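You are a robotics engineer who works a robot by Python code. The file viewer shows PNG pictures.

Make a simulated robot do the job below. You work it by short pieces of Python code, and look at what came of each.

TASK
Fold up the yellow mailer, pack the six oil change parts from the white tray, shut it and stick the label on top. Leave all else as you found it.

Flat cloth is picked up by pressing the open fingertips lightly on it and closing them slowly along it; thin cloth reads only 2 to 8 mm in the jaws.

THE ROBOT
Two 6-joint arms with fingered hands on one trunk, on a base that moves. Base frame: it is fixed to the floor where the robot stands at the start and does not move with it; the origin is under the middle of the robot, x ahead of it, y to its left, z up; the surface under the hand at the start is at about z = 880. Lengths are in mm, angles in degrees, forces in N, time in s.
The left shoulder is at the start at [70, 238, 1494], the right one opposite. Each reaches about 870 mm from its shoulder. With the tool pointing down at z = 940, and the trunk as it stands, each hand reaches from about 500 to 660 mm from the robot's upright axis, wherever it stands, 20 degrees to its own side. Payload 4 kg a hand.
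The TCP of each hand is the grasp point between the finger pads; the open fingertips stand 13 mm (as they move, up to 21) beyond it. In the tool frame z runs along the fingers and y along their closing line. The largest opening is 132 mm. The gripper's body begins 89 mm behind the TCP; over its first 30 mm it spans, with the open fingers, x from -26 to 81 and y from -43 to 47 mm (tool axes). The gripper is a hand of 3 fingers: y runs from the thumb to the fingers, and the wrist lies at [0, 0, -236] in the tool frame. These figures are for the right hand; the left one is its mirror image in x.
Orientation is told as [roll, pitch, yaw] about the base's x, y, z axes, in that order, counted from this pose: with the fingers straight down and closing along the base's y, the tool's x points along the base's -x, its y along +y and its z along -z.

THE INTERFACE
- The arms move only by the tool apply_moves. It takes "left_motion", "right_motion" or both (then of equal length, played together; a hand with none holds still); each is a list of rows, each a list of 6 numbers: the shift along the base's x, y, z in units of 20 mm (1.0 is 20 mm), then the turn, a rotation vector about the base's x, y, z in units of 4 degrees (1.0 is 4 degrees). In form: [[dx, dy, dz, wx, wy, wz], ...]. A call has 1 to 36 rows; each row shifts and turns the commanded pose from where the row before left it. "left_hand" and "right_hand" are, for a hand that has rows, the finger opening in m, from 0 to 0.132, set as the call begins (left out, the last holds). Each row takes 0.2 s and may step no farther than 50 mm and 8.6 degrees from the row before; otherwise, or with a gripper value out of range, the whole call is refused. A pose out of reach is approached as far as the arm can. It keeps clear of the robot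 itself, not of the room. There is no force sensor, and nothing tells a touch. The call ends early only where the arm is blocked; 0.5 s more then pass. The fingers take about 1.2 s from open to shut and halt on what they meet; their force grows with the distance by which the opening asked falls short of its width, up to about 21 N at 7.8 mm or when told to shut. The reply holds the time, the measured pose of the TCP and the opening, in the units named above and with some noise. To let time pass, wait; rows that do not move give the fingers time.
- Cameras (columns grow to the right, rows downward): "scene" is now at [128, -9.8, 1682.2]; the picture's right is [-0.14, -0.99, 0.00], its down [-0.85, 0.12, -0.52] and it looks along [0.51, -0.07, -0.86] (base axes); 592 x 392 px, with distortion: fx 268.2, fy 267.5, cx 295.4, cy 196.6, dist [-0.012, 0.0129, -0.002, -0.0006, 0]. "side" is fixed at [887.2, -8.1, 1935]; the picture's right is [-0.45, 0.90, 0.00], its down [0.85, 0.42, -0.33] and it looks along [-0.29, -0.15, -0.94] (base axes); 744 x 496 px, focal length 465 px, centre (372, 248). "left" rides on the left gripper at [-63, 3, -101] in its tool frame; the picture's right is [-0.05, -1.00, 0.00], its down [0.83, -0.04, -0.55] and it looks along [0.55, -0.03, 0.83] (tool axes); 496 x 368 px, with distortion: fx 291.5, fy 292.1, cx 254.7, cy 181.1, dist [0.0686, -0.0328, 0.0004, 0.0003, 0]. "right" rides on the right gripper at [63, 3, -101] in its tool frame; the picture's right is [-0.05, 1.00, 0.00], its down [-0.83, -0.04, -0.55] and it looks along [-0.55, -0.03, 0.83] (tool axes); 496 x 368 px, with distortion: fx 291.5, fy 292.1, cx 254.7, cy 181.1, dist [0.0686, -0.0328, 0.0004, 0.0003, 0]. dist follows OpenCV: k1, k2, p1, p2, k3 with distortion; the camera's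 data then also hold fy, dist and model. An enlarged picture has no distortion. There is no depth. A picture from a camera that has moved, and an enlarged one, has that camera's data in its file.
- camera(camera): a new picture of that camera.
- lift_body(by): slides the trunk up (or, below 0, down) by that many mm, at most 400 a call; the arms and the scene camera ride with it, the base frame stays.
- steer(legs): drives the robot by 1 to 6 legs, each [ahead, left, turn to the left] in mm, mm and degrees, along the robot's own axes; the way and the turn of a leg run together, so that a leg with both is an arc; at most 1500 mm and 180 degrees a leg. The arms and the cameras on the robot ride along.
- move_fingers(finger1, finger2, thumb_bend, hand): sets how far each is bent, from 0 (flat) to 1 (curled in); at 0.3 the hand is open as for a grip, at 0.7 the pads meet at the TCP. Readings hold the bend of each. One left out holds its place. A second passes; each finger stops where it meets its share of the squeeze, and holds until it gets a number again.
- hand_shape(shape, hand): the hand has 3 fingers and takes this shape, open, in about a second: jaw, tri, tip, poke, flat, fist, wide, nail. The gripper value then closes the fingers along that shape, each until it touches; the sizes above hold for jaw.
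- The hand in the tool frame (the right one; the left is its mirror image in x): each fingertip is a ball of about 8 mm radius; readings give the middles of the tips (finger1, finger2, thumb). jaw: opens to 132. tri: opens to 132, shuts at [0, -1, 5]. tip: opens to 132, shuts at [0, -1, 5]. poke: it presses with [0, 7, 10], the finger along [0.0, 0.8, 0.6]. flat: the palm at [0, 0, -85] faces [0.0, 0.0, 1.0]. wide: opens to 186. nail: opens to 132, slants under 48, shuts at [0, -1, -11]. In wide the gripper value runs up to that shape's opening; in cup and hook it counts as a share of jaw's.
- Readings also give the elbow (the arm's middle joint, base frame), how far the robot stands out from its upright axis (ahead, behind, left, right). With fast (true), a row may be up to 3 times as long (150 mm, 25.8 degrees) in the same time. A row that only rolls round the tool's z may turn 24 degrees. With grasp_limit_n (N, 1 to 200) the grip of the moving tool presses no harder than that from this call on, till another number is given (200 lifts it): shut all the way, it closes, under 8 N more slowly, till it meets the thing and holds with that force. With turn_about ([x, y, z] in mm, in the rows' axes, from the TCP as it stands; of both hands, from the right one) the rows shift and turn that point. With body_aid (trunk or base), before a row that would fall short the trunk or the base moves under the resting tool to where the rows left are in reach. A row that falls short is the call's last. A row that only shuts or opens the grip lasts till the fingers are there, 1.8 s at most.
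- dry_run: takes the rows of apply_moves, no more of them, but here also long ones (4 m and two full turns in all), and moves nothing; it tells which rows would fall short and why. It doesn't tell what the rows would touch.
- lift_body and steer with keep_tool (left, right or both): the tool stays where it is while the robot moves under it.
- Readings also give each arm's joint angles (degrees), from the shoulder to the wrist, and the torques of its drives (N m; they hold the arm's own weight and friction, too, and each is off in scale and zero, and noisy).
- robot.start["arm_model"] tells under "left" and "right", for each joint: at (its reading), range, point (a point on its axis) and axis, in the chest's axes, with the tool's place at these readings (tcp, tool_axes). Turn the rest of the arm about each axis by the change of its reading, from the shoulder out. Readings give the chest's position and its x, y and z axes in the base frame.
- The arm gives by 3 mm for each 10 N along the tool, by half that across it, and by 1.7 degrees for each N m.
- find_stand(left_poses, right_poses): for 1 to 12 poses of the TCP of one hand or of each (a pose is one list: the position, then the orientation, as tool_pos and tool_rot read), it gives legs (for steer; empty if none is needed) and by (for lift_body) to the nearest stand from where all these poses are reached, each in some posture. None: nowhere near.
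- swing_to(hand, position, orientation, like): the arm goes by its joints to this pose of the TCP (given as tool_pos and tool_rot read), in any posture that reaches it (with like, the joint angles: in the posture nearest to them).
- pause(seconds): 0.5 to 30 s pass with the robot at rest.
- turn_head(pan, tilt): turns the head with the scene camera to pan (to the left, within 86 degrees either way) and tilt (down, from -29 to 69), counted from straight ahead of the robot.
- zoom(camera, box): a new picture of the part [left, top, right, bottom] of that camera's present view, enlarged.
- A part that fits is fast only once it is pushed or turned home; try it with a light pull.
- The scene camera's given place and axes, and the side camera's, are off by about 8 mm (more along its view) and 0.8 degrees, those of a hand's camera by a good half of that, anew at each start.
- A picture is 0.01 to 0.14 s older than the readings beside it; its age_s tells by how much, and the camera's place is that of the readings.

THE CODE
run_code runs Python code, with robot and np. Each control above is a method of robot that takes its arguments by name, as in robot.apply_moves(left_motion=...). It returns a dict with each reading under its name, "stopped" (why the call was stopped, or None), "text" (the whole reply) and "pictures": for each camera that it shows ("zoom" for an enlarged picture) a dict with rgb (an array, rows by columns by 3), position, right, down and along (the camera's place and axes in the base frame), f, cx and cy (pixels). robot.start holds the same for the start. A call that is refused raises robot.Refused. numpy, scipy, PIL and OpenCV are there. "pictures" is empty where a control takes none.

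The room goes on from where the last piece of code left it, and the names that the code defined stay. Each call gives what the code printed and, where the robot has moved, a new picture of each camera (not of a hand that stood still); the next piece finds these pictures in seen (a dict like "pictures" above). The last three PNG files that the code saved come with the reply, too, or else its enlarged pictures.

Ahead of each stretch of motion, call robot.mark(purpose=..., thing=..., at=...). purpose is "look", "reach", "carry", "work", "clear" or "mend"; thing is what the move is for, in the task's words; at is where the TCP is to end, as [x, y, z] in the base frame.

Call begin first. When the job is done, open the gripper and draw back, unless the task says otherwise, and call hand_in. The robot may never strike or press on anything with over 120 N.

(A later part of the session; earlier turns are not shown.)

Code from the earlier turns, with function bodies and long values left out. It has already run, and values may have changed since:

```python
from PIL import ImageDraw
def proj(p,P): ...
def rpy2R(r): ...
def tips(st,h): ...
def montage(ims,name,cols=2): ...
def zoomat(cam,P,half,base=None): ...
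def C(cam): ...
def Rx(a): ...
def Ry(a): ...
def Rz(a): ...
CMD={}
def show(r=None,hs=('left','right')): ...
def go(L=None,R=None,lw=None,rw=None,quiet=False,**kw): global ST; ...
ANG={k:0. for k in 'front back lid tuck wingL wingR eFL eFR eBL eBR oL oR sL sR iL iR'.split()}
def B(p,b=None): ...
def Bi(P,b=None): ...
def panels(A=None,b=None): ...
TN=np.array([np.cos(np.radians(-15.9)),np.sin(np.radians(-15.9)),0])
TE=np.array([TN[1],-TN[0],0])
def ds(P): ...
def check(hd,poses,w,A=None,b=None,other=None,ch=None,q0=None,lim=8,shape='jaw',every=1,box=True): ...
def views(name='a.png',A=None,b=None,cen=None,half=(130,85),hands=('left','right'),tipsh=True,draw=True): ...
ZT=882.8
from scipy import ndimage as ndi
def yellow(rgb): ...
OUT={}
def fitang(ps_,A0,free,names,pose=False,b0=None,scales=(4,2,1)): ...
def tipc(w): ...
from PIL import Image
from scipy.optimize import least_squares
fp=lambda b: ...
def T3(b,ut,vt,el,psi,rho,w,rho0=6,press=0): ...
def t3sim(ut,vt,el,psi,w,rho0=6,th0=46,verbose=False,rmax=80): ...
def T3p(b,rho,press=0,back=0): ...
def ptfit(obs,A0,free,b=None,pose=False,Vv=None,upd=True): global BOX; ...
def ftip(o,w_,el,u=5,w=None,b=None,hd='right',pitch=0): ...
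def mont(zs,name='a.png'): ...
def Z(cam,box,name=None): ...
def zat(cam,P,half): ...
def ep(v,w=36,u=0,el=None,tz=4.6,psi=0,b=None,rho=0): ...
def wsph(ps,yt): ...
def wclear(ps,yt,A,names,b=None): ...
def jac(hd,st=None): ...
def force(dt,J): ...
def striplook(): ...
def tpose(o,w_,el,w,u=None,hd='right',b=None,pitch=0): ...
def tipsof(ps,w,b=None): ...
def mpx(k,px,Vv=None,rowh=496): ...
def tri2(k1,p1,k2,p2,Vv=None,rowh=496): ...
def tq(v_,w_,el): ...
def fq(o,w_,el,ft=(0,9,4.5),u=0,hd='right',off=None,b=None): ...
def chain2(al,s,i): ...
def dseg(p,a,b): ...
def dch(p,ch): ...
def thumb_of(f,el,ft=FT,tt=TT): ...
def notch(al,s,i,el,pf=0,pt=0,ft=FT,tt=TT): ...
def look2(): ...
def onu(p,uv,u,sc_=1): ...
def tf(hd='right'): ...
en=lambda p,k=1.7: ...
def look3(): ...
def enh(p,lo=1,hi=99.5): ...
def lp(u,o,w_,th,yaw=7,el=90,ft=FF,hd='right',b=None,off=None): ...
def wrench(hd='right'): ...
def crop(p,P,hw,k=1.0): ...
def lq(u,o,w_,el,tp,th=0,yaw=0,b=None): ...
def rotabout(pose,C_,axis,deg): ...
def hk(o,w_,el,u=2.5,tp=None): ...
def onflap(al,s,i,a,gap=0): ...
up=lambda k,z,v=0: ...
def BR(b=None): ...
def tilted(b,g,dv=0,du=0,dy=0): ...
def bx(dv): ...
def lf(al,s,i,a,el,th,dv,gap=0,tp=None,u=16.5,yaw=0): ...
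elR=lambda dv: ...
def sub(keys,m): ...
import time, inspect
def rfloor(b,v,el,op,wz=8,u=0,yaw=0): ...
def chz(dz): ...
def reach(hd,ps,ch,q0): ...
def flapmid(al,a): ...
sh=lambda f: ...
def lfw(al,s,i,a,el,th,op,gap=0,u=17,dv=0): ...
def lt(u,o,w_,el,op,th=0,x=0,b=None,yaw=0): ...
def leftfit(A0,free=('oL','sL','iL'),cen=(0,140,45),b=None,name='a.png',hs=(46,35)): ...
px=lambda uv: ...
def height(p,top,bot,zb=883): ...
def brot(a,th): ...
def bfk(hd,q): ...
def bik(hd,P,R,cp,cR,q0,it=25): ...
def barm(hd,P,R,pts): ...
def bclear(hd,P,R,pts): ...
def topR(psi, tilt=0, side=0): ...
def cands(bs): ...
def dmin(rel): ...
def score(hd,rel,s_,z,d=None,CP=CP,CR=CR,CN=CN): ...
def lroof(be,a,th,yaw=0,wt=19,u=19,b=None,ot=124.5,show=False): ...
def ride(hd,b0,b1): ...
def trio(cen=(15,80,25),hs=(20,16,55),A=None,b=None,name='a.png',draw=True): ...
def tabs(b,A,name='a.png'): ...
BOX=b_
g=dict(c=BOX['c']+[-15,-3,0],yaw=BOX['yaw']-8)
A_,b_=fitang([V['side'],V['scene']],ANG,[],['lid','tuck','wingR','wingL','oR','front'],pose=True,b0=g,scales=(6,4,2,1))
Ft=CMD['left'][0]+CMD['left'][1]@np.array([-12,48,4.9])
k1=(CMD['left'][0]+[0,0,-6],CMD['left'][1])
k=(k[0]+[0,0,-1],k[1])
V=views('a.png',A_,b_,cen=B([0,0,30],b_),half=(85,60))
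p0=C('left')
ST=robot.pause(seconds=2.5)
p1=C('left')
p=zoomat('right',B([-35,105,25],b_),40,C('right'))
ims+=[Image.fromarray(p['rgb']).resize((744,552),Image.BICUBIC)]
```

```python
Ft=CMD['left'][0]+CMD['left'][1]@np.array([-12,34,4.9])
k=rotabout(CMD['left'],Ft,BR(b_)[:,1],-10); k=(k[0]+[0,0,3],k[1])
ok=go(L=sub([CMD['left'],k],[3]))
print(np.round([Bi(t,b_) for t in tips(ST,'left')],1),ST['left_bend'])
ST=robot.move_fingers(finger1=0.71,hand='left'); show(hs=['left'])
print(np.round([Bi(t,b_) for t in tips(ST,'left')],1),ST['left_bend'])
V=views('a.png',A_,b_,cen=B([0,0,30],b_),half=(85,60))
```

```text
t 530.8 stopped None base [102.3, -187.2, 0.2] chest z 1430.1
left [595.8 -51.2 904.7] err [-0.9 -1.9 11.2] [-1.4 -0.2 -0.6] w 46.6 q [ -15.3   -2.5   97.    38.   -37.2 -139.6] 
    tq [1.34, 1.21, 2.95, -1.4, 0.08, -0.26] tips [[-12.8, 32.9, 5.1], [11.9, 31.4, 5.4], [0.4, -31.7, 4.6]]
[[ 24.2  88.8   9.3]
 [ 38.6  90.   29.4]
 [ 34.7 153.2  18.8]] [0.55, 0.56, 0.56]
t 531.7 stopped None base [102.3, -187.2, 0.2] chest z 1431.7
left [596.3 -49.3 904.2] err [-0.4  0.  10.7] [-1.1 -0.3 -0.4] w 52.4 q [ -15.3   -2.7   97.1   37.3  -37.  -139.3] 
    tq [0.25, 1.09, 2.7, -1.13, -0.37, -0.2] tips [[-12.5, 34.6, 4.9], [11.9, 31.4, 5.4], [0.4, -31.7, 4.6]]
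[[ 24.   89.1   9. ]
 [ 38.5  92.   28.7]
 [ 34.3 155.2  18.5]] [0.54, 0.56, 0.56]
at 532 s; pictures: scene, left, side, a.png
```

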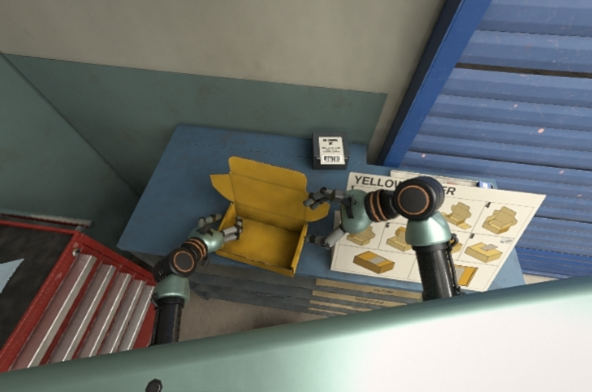

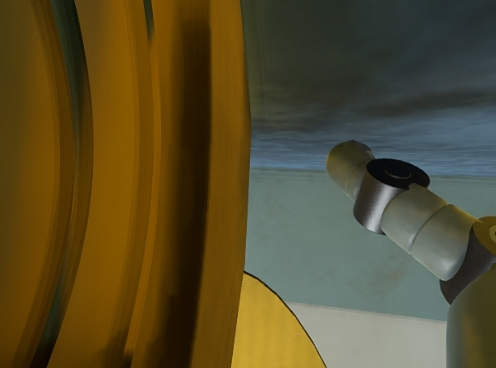

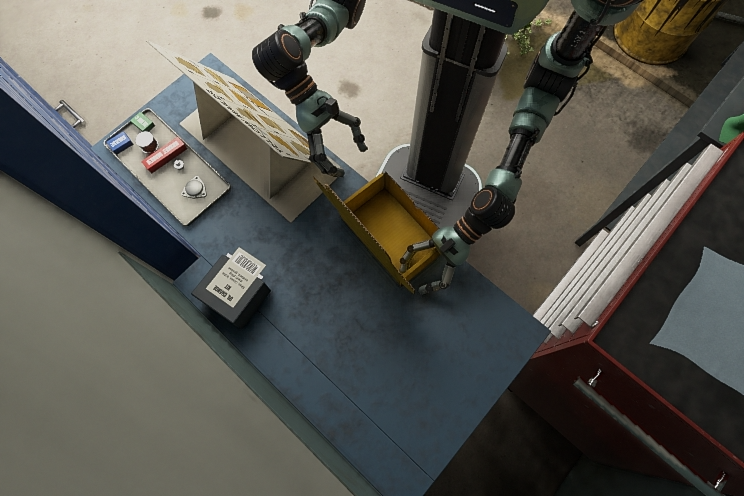

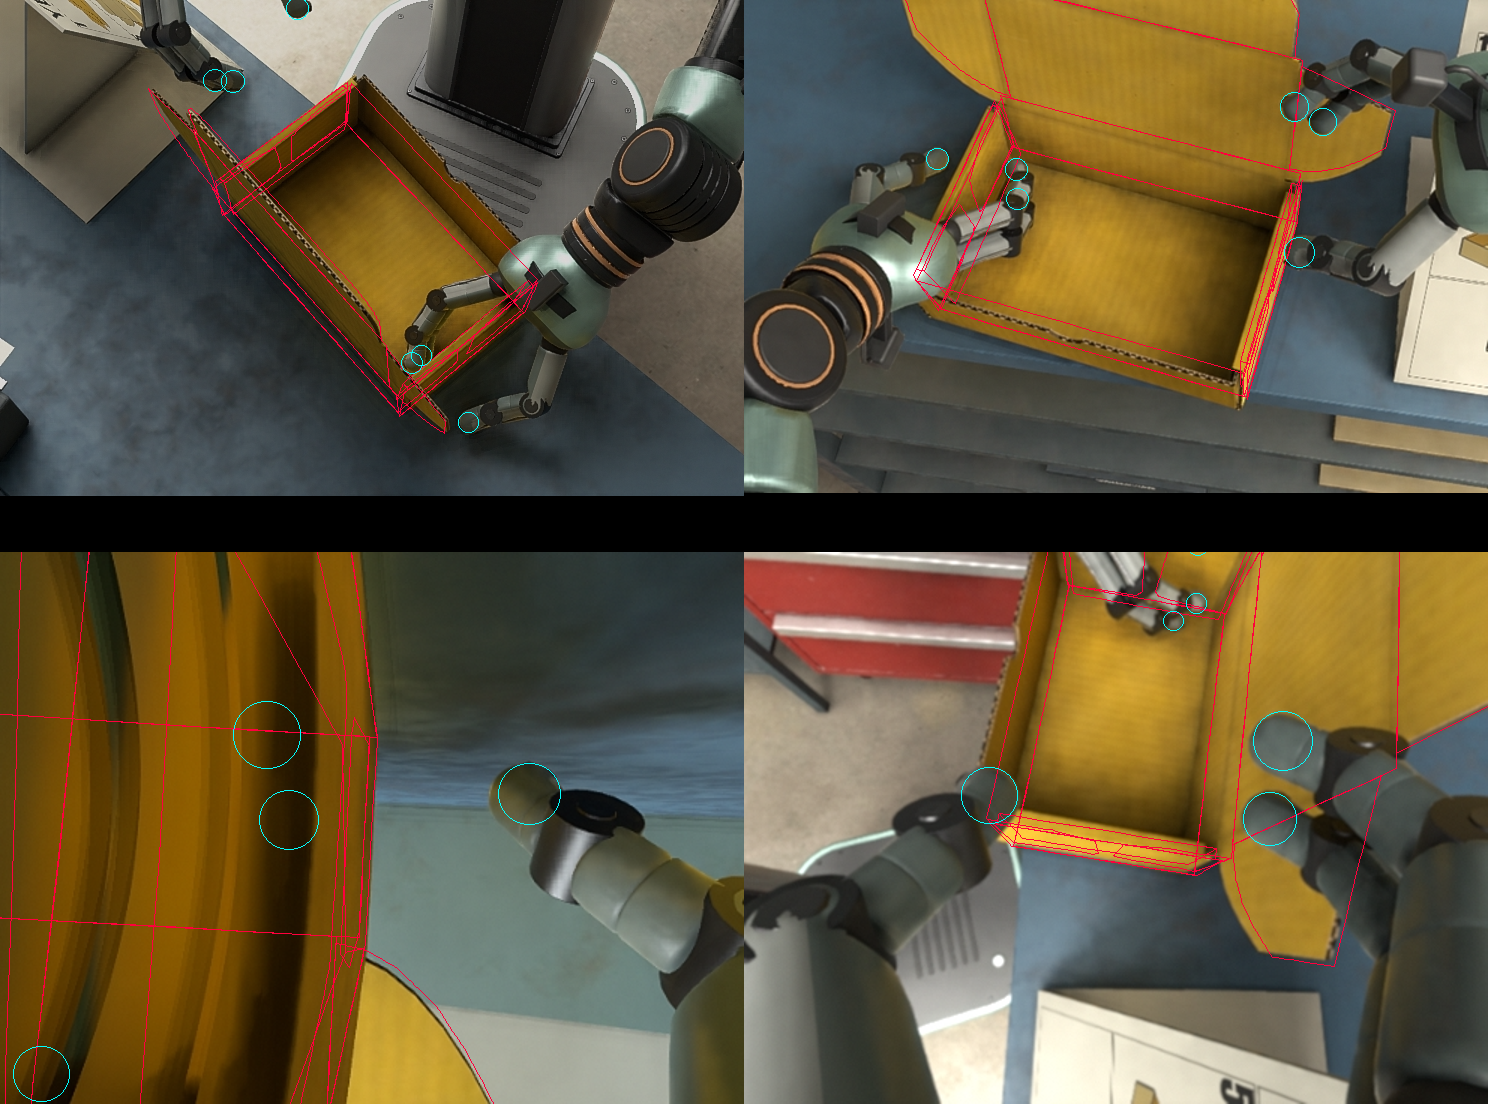

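```python
Ft=CMD['left'][0]+CMD['left'][1]@np.array([-12,34,4.9])
k1=(CMD['left'][0]+[0,0,-10],CMD['left'][1])
k=rotabout(k1,Ft+[0,0,-10],BR(b_)[:,1],15)
ka=rotabout((CMD['left'][0]+[0,0,-7],CMD['left'][1]),Ft+[0,0,-7],BR(b_)[:,1],3)
ok=go(L=sub([CMD['left'],ka,k],[2,4]),lw=48)
print(np.round([Bi(t,b_) for t in tips(ST,'left')],1))
V=views('a.png',A_,b_,cen=B([0,0,30],b_),half=(85,60))
```

```text
t 533.4 stopped None base [102.3, -187.3, 0.2] chest z 1432.1
left [601.5 -53.1 909.8] err [ 2.  -2.5 27.9] [-3.1 -1.7  0. ] w 48.0 q [  -9.2   -5.6   99.4   19.4  -54.9 -124.2] 
    tq [-7.55, 4.1, -8.28, -4.39, -3.41, -0.75] tips [[-12.3, 32.6, 4.4], [12.1, 32.2, 4.8], [0.0, -33.4, 4.2]]
[[ 27.6  89.5  17.2]
 [ 45.9  90.   33.2]
 [ 39.2 155.4  22.2]]
at 533 s; pictures: scene, left, side, a.png
```

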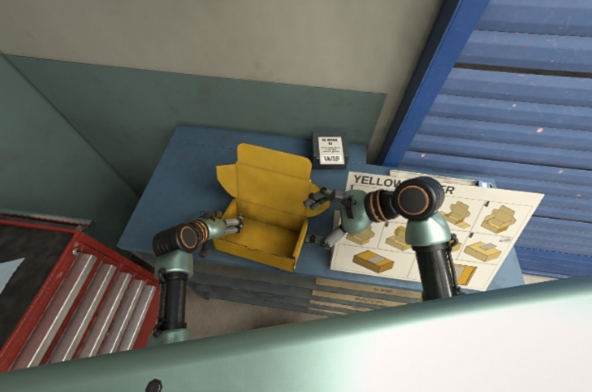

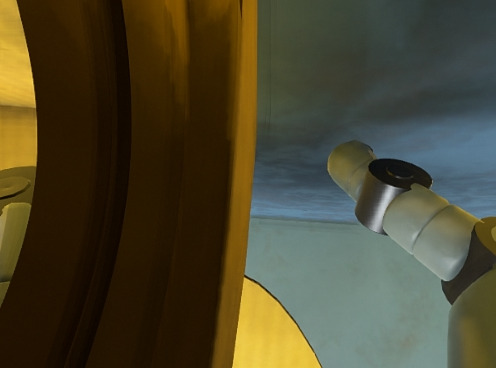

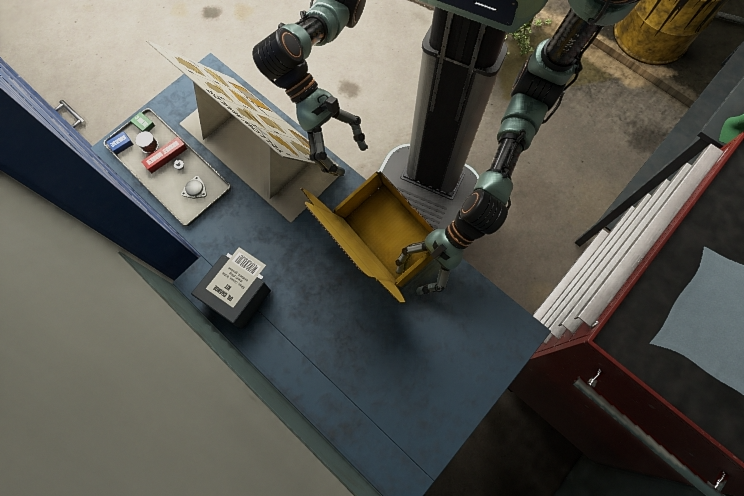

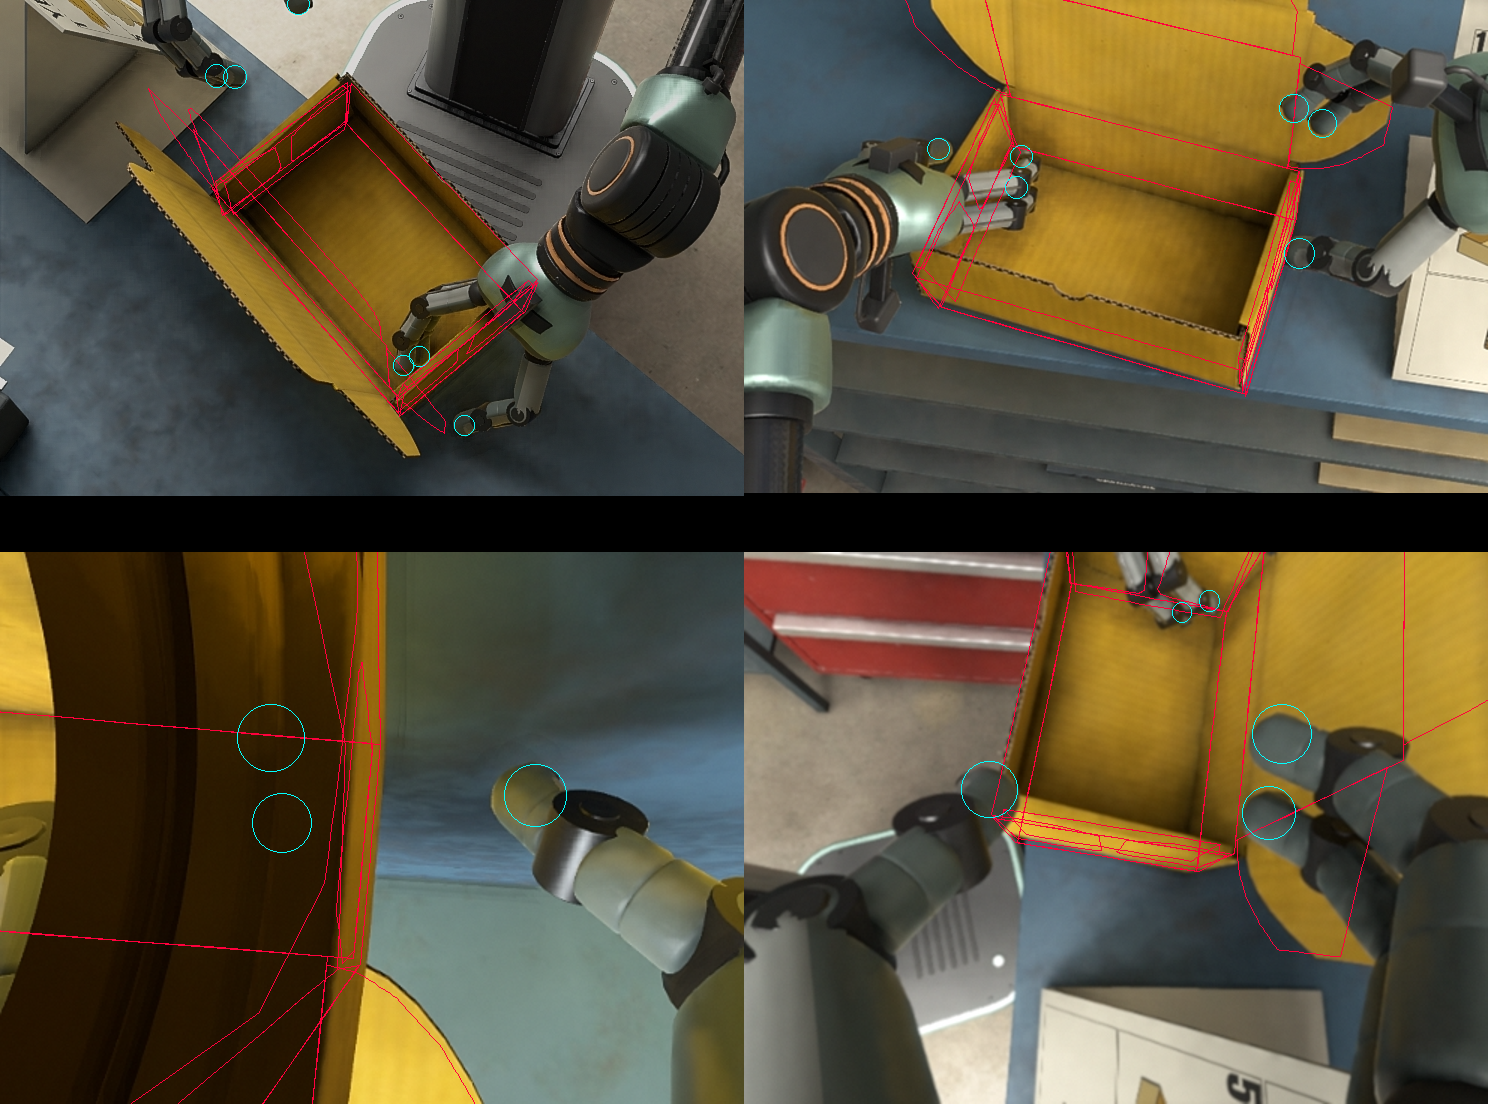

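```python
Ft=CMD['left'][0]+CMD['left'][1]@np.array([-12,34,4.9]);print(Bi(Ft,b_))
ka=rotabout(CMD['left'],Ft,BR(b_)[:,1],-9);ka=(ka[0]+[0,0,8],ka[1])
kb=rotabout(CMD['left'],Ft,BR(b_)[:,1],-17);kb=(kb[0]+[0,0,4.5-Bi(Ft,b_)[2]],kb[1])
kc=(kb[0]+BR(b_)@[-7,0,7],kb[1])
ok=go(L=sub([CMD['left'],ka,kb,kc],[2,3,2]))
print(np.round([Bi(t,b_) for t in tips(ST,'left')],1))
V=views('a.png',A_,b_,cen=B([0,0,30],b_),half=(85,60))
```

```text
[ 24.7  89.9 -11.7]
t 535.3 stopped None base [102.3, -187.2, 0.2] chest z 1431.1
left [588.5 -46.1 910.6] err [-1.4  0.2  3.7] [-0.1  0.1 -0.1] w 47.1 q [ -17.5   -2.6   99.5   37.9  -35.9 -140.1] 
    tq [2.88, -0.21, 7.27, 0.24, 0.51, -0.02] tips [[-12.0, 31.5, 4.9], [12.1, 32.2, 4.8], [0.0, -33.4, 4.2]]
[[ 16.4  92.1  15.3]
 [ 29.6  90.9  35.4]
 [ 25.2 156.7  25.2]]
at 535 s; pictures: scene, right, left, side, a.png
```

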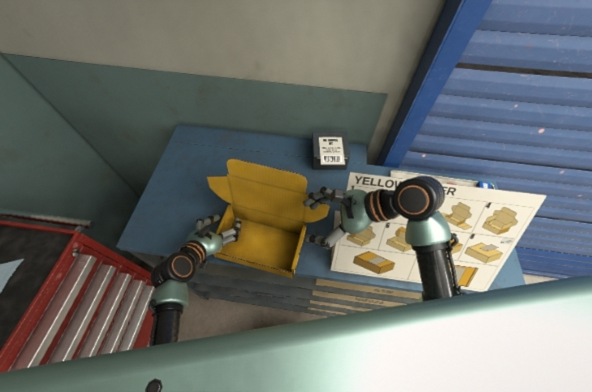

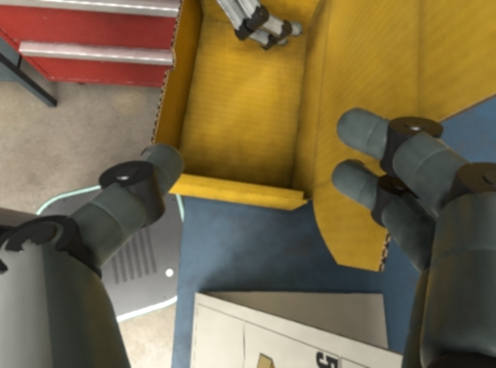

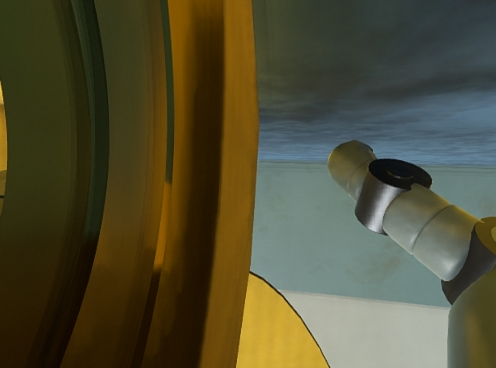

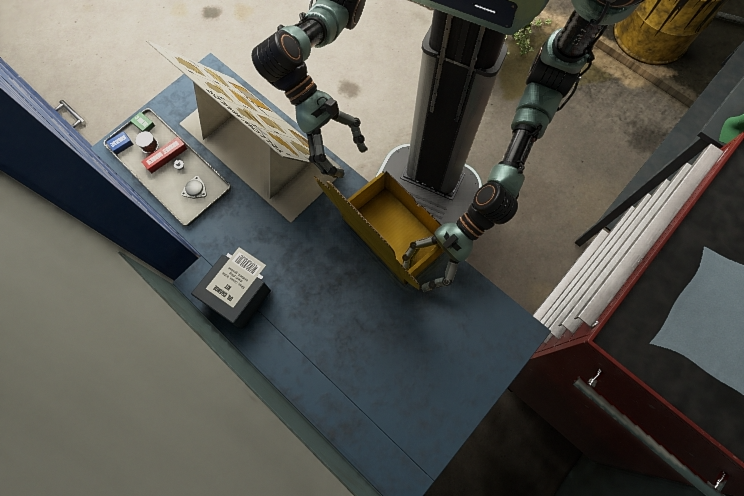

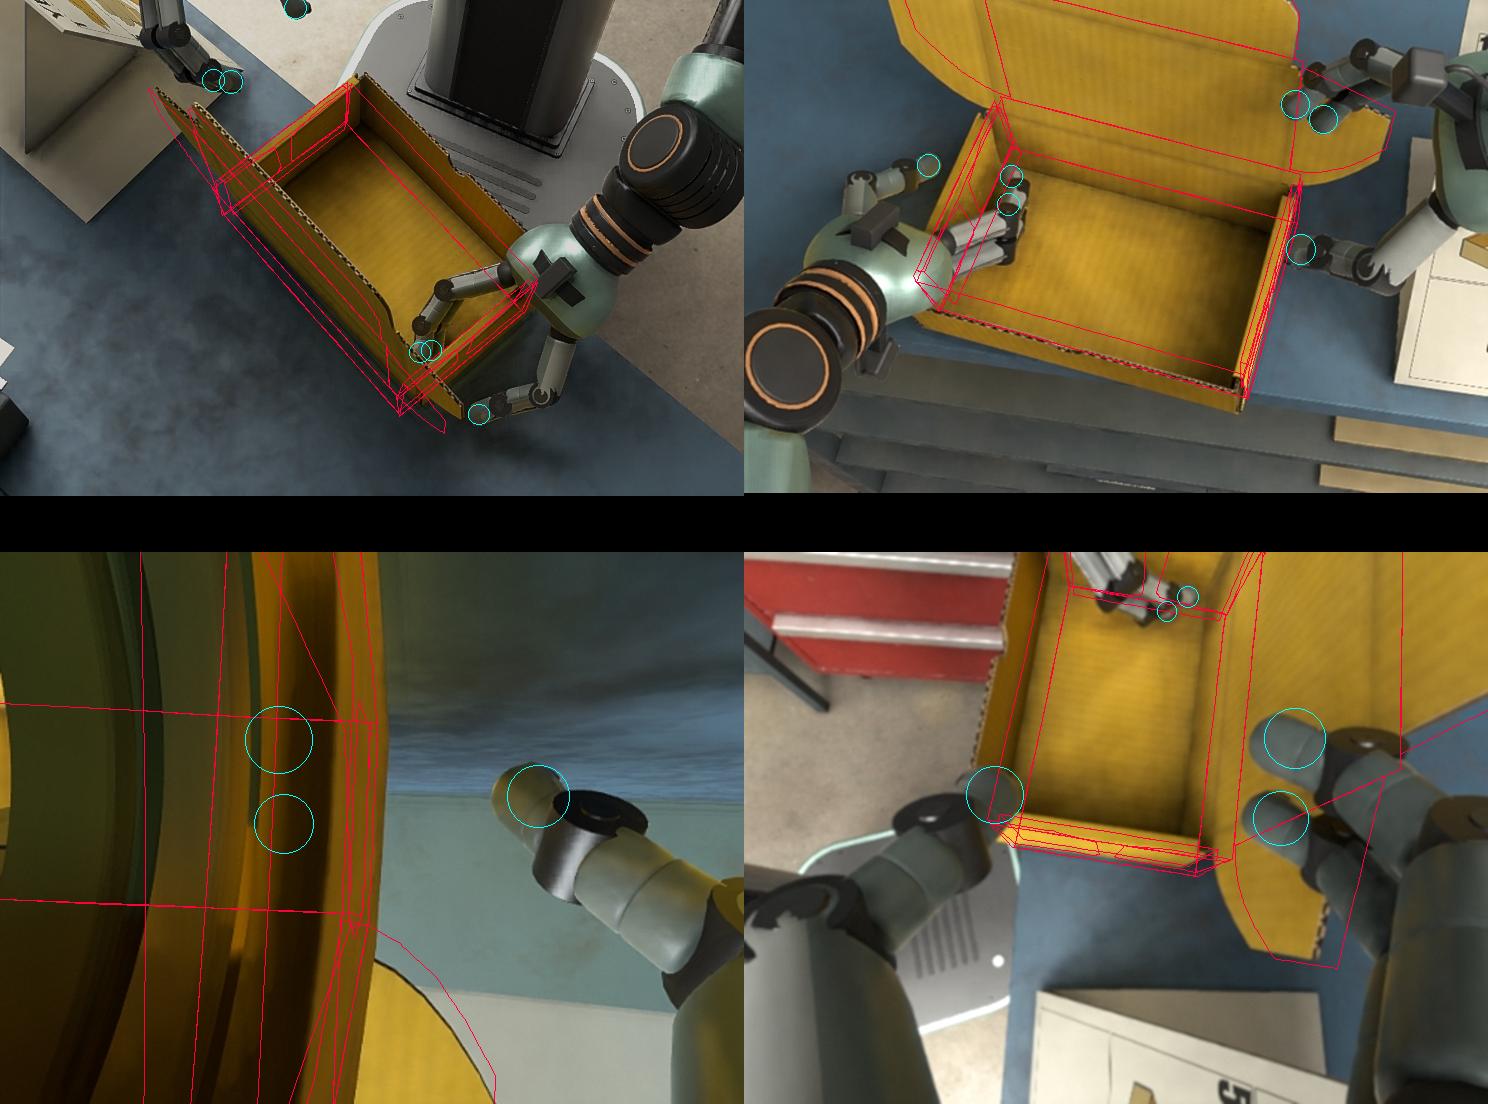

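```python
Pm=np.array(ST['left_tool_pos']);Rm=rpy2R(ST['left_tool_rot'])
ims=[]
for cam in ('side','scene'):
    p=zat(cam,Pm+Rm@np.array([-10,10,-90.]),17 if cam=='side' else 15)
    s=1488/p['rgb'].shape[1]
    a=np.clip((p['rgb']/255.)**.65*280,0,255).astype(np.uint8)
    I=Image.fromarray(a).resize((1488,int(p['rgb'].shape[0]*s)),Image.BICUBIC);D=ImageDraw.Draw(I)
    f=lambda t:tuple((proj(p,Pm+Rm@np.array(t,float))+.5)*s)
    D.line([f(t) for t in ((-26,43,-85),(26,43,-85),(26,-43,-85),(-26,-43,-85),(-26,43,-85))],fill=(255,0,0))
    for t in ((-12,30,-88),(12,30,-88),(0,-30,-88),(-63,3,-101),(0,0,-85)):
        u,v=f(t);D.ellipse([u-5,v-5,u+5,v+5],outline=(0,255,255))
    I.save(cam+'.png')
```

```text
at 535 s; pictures: side.png, scene.png
```

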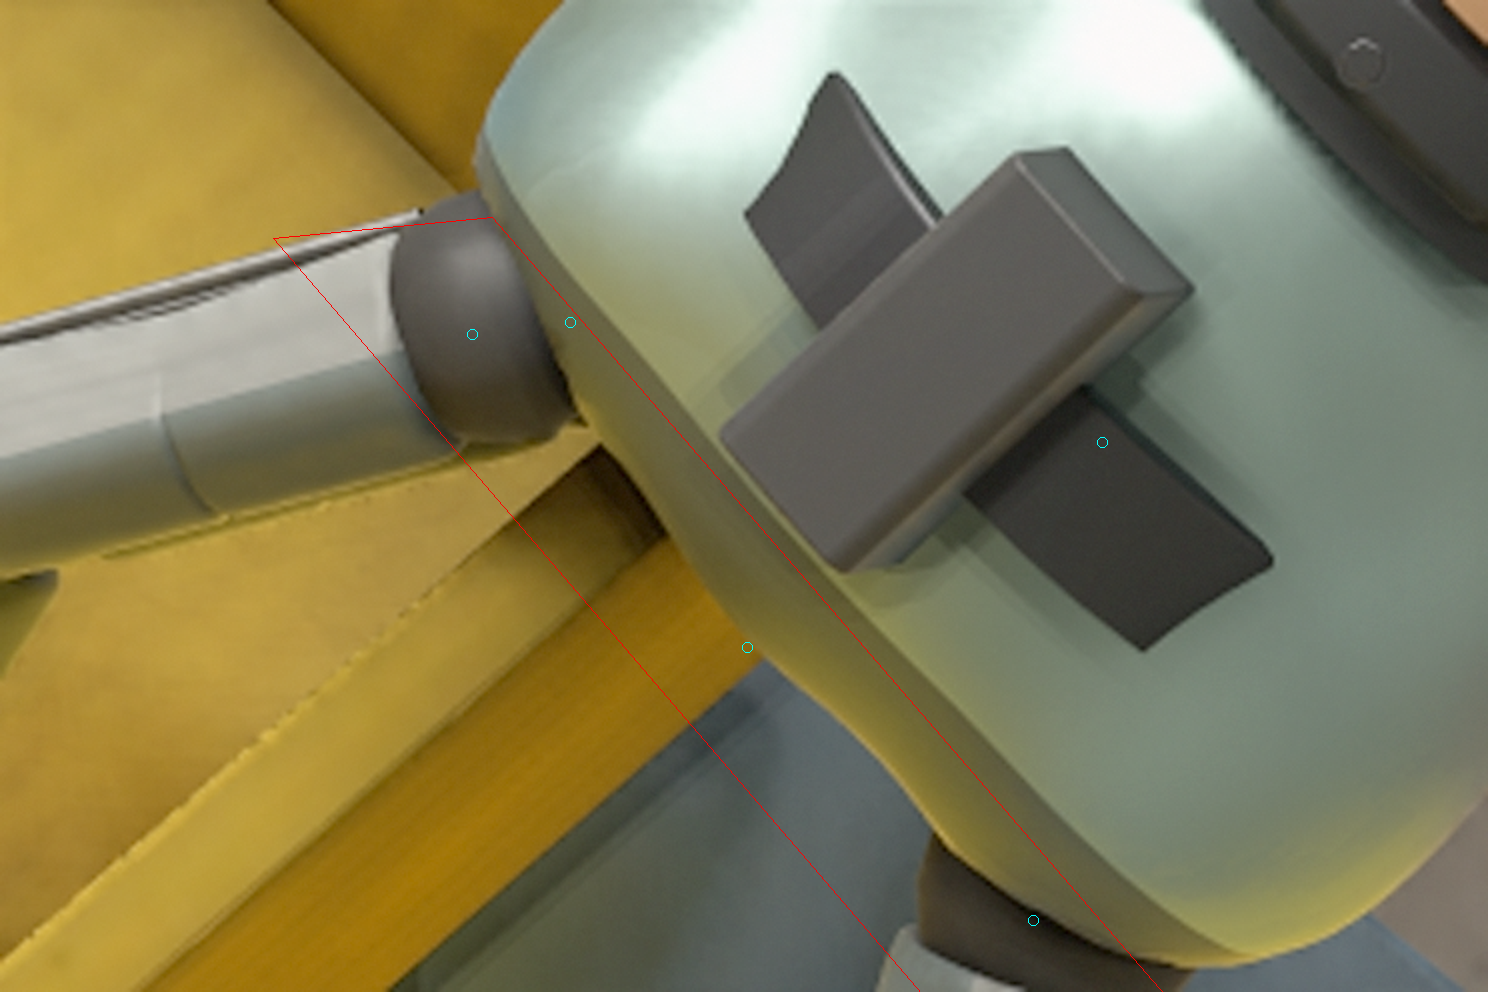

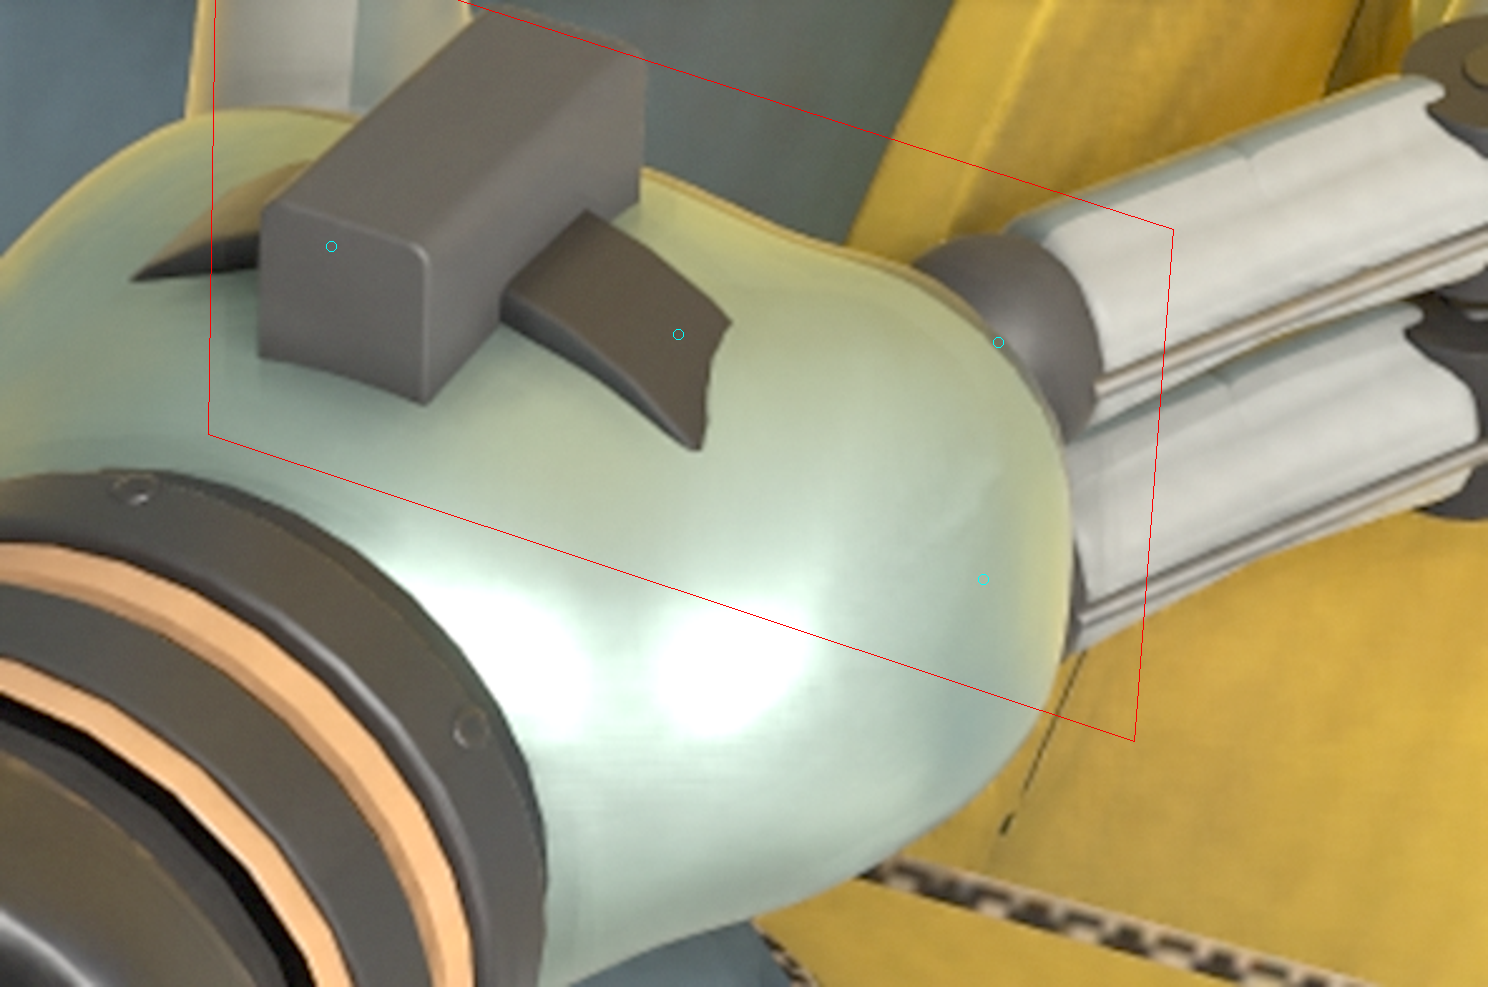

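```python
P_,R_=CMD['left']; HK=np.array([-10,17,-90.]); Hk=P_+R_@HK
print(Bi(Hk,b_),ds(Hk))
ka=rotabout((P_,R_),Hk,[0,0,1],6); sh_=TN*32+np.array([0,0,-5.5]); ka=(ka[0]+sh_,ka[1]); Hk2=Hk+sh_
ua=Rz(-17.5)[:,0];va=Rz(-17.5)[:,1]
kb=rotabout(ka,Hk2,ua,17); kb=rotabout(kb,Hk2,va,-4)
bb=dict(c=Hk2-Rz(-17.5)@[-56,107,0]*1,yaw=-17.5);bb['c'][2]=ZT;print(ds(bb['c']))
t=tipc(84)
for k in (ka,kb): print(np.round([Bi(k[0]+k[1]@np.array(x),bb)+[0,0,3.7] for x in ([-12,t[0],t[1]],[12,t[0],t[1]],[0,-t[0],t[1]],[-63,3,-101])]))
check('left',[ka,kb],84,ANG,bb,lim=2)
```

```text
[-59.4 110.3  65.7] [ 30.9 309.2 948.5]
[115.9 417.7 882.8]
[[ 20.  70.  10.]
 [ 33.  69.  30.]
 [ 31. 170.  20.]
 [-94. 123.  26.]]
[[ 24.  87.   7.]
 [ 36.  81.  27.]
 [ 33. 180.  46.]
 [-92. 133.  30.]]
0 [622 -47 901] [ -12   -6   93   30  -31 -133]  table:f1tip:1 base:f1tip:-2 front:palm:-17 eFL:palm:-13 oL:palm:-15 sL:palm:-18 iL:palm:-18
1 [628 -36 913] [ -14  -10   93   18  -20 -140]  table:f1tip:-2 base:f1tip:-5 front:palm:-19 eFL:palm:-12 oL:palm:-14 sL:palm:-16 iL:palm:-16
at 535 s; pictures: none, as the robot has not moved
```

```python
ka=rotabout((P_,R_),Hk,[0,0,1],6); sh_=TN*22-TE*14+np.array([0,0,-5.5]); ka=(ka[0]+sh_,ka[1]); Hk2=Hk+sh_
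kb=rotabout(ka,Hk2,ua,17); kb=rotabout(kb,Hk2,va,-3)
bb=dict(c=Hk2-Rz(-17.5)@[-56,107,0]*1,yaw=-17.5);bb['c'][2]=ZT
check('left',[ka,kb],84,ANG,bb,lim=-30)
km=((P_+ka[0])/2+[0,0,2.5],rotabout((P_,R_),Hk,[0,0,1],3)[1])
ok=go(L=[km,ka]+[rotabout(rotabout(ka,Hk2,ua,17*f),Hk2,va,-3*f) for f in (.15,.4,.7,1)],lw=84)
print(np.round([Bi(t,bb) for t in tips(ST,'left')],1))
V=views('a.png',ANG,bb,cen=B([0,0,30],bb),half=(85,60))
```

```text
0 [617 -30 901] [ -13   -3   94   33  -31 -133]  
1 [622 -20 911] [ -15   -7   94   18  -21 -138]  
t 536.9 stopped None base [102.3, -187.3, 0.2] chest z 1431.6
left [620.3 -19.4 920.1] err [-1.5  0.5  8.8] [-0.8  0.4 -0.2] w 86.0 q [ -16.1   -7.    97.    18.8  -23.3 -138. ] 
    tq [1.74, -0.58, 5.07, -0.53, 0.53, -0.16] tips [[-11.8, 52.2, 4.9], [12.3, 49.9, 5.2], [-0.2, -50.9, 4.1]]
[[ 21.6  85.   10.8]
 [ 34.3  81.1  31. ]
 [ 30.7 181.   49.1]]
at 537 s; pictures: scene, left, side, a.png
```

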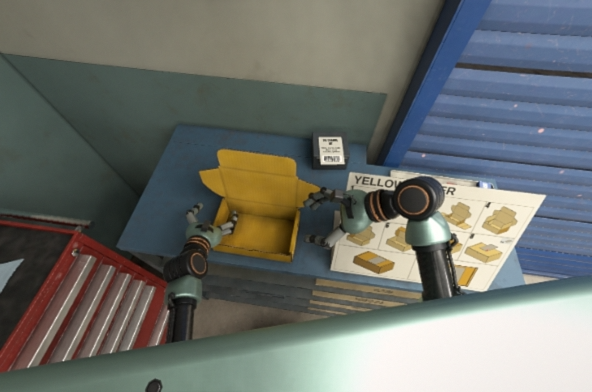

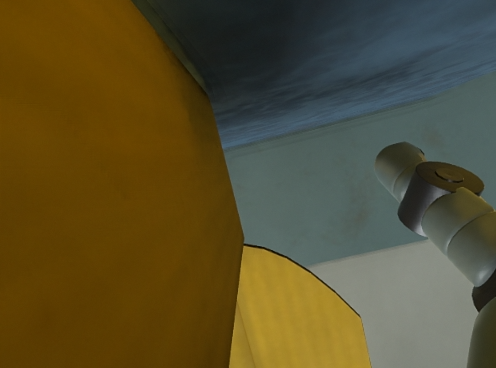

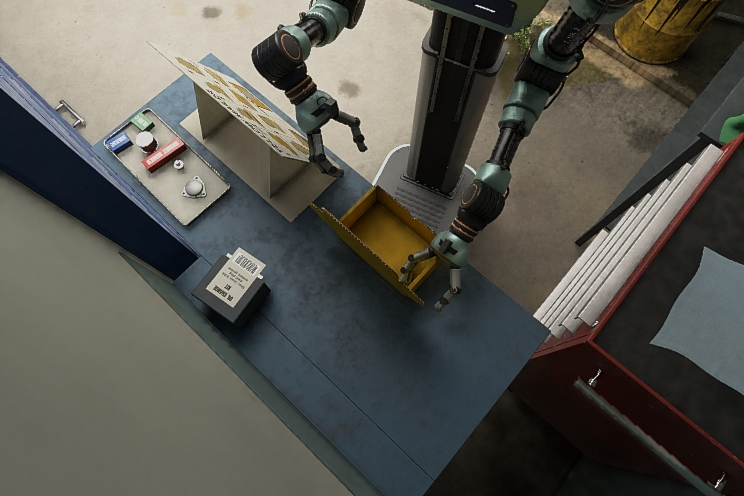

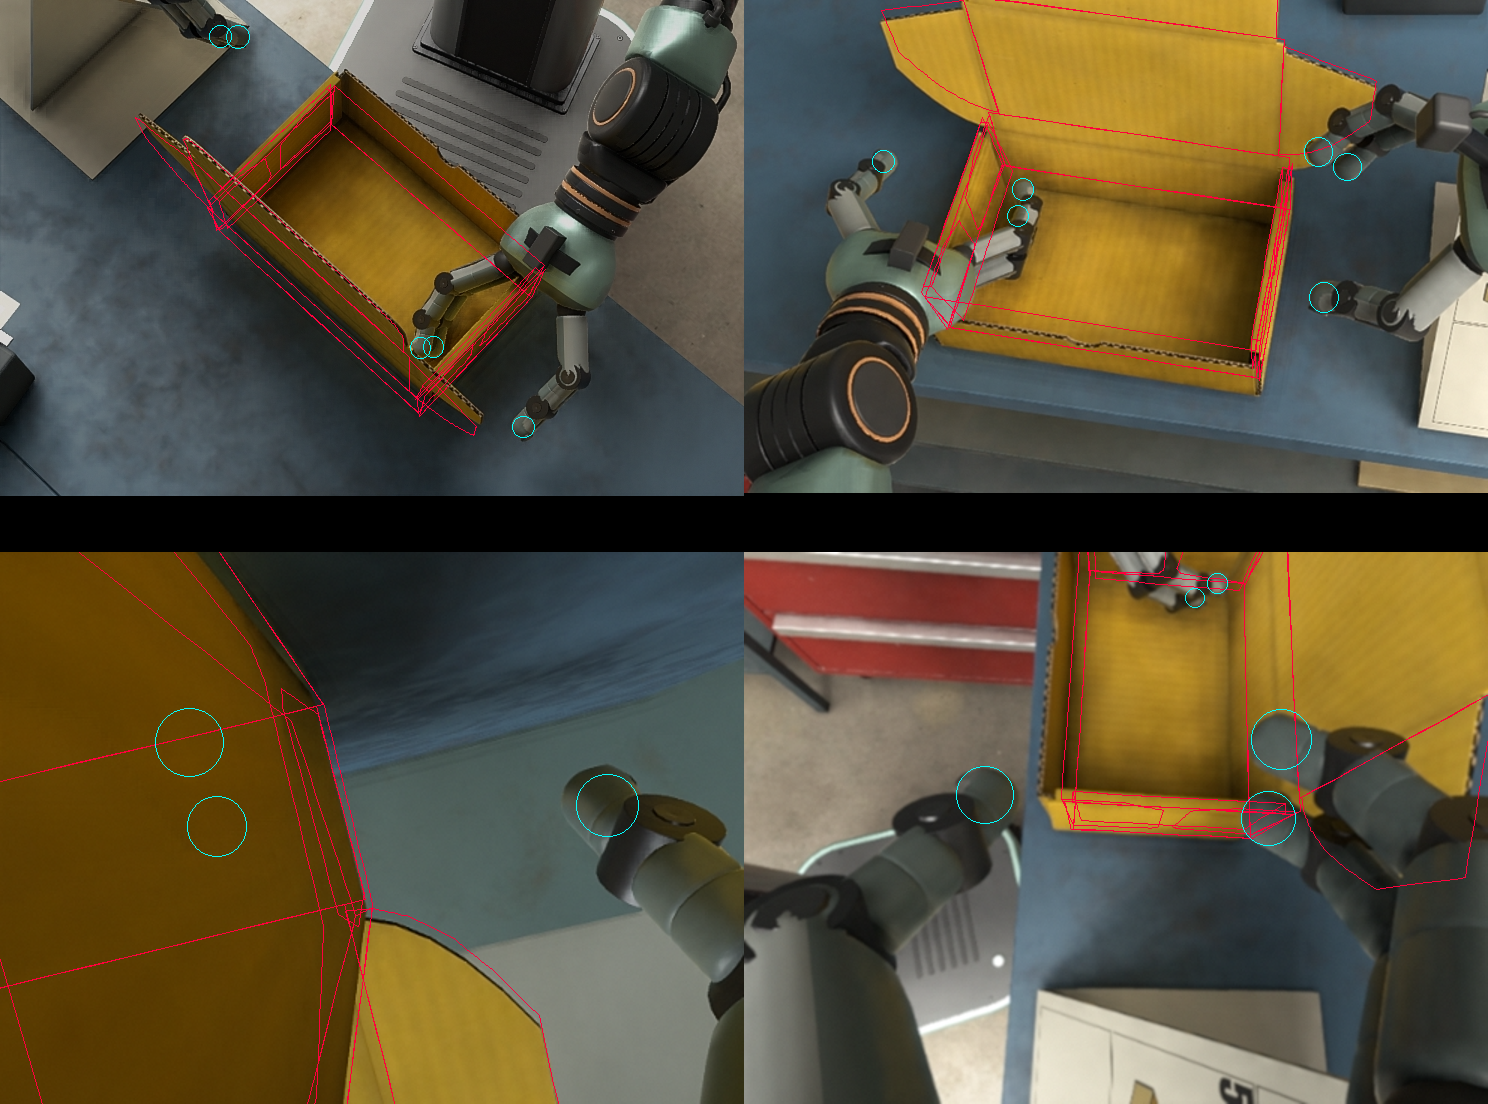

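```python
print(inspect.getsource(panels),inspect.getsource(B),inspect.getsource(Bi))
def BR(b=None):
    b=b or BOX;return Rz(b['yaw'])@Ry(b.get('pitch',0))@Rx(b.get('tilt',0))
def fit6(ps_,A0,b0,names=('lid','tuck','wingR','wingL','front','oR','oL'),scales=(5,3,2,1),flat=False):
    data=[]
    for p in ps_:
        m=ndi.gaussian_filter(yellow(p['rgb']),.7)>.13
        data.append((p,ndi.distance_transform_edt(~m)-ndi.distance_transform_edt(m)+np.where(m,.5,-.5)))
    def mk(x):
        b=dict(c=np.array([x[0],x[1],ZT]),yaw=x[2],pitch=x[3],tilt=x[4])
        zs=[(BR(b)@[u,v,-3])[2] for u in(-68,68) for v in(-115,115)];b['c'][2]=ZT-3-min(zs);return b
    def r(x):
        pn=panels(A0,mk(x));X=np.vstack([pn[n][0][0]+OUT[n]@pn[n][0][1].T for n in names]);o=[]
        for p,sd in data:
            uv=proj(p,X);o.append(ndi.map_coordinates(sd,uv[:,::-1].T,order=1,cval=50)*np.linalg.norm(X-p['position'],axis=1)/p['f'])
        return np.concatenate(o)
    x=np.array([*b0['c'][:2],b0['yaw'],b0.get('pitch',0),b0.get('tilt',0)],float)
    for fs in scales: s_=least_squares(r,x,loss='cauchy',f_scale=fs);x=s_.x
    print(x.round(1),'inliers',(abs(s_.fun)<1.5).mean().round(2));return mk(x)
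V=views('a.png',ANG,bb,draw=False,hands=())
b6=fit6([V['side'],V['scene']],ANG,dict(c=bb['c']-TN*12,yaw=-17,pitch=2.5,tilt=.3))
Pm=np.array(ST['left_tool_pos']);Rm=rpy2R(ST['left_tool_rot'])
for n,X in (('strip front',[-62,108,72]),('strip -50',[-50,108,72]),('strip -40',[-40,108,72]),('outer corner',[-68,114,70])): print(n,((B(X,b6)-Pm)@Rm).round(1))
print(np.round([Bi(t,b6) for t in tips(ST,'left')],1))
V=views('a.png',ANG,b6,cen=B([0,0,30],bb),half=(85,60))
```

```text
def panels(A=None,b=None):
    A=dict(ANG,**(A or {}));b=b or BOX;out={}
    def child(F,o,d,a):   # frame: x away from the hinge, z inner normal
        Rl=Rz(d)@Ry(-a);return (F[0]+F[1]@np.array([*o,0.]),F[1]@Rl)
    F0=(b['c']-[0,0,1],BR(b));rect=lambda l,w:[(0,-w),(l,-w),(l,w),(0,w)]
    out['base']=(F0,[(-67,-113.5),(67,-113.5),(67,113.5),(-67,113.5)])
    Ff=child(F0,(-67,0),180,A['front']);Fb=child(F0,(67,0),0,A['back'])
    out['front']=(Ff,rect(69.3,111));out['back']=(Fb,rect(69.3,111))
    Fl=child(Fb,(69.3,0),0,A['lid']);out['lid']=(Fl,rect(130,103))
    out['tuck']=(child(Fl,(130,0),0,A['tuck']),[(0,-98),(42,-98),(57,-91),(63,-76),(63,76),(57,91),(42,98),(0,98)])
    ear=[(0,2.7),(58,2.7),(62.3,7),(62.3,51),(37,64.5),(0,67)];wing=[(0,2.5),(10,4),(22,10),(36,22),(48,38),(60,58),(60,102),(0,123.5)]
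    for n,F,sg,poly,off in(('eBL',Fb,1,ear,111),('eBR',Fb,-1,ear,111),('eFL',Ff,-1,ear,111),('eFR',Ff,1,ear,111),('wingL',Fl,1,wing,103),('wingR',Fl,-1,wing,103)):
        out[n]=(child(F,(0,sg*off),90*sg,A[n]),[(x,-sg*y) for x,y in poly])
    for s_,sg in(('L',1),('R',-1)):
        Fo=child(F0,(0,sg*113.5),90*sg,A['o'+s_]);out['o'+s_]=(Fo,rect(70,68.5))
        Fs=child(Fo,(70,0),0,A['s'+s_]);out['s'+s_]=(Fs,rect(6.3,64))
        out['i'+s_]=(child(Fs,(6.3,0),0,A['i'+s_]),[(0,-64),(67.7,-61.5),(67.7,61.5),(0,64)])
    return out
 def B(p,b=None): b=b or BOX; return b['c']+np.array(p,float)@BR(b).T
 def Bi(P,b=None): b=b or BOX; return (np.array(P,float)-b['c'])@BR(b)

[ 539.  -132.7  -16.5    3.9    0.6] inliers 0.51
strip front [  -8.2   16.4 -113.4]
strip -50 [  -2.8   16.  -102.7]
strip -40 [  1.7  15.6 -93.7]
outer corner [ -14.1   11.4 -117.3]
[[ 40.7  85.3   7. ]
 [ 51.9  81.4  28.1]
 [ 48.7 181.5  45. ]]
at 537 s; pictures: a.png
```

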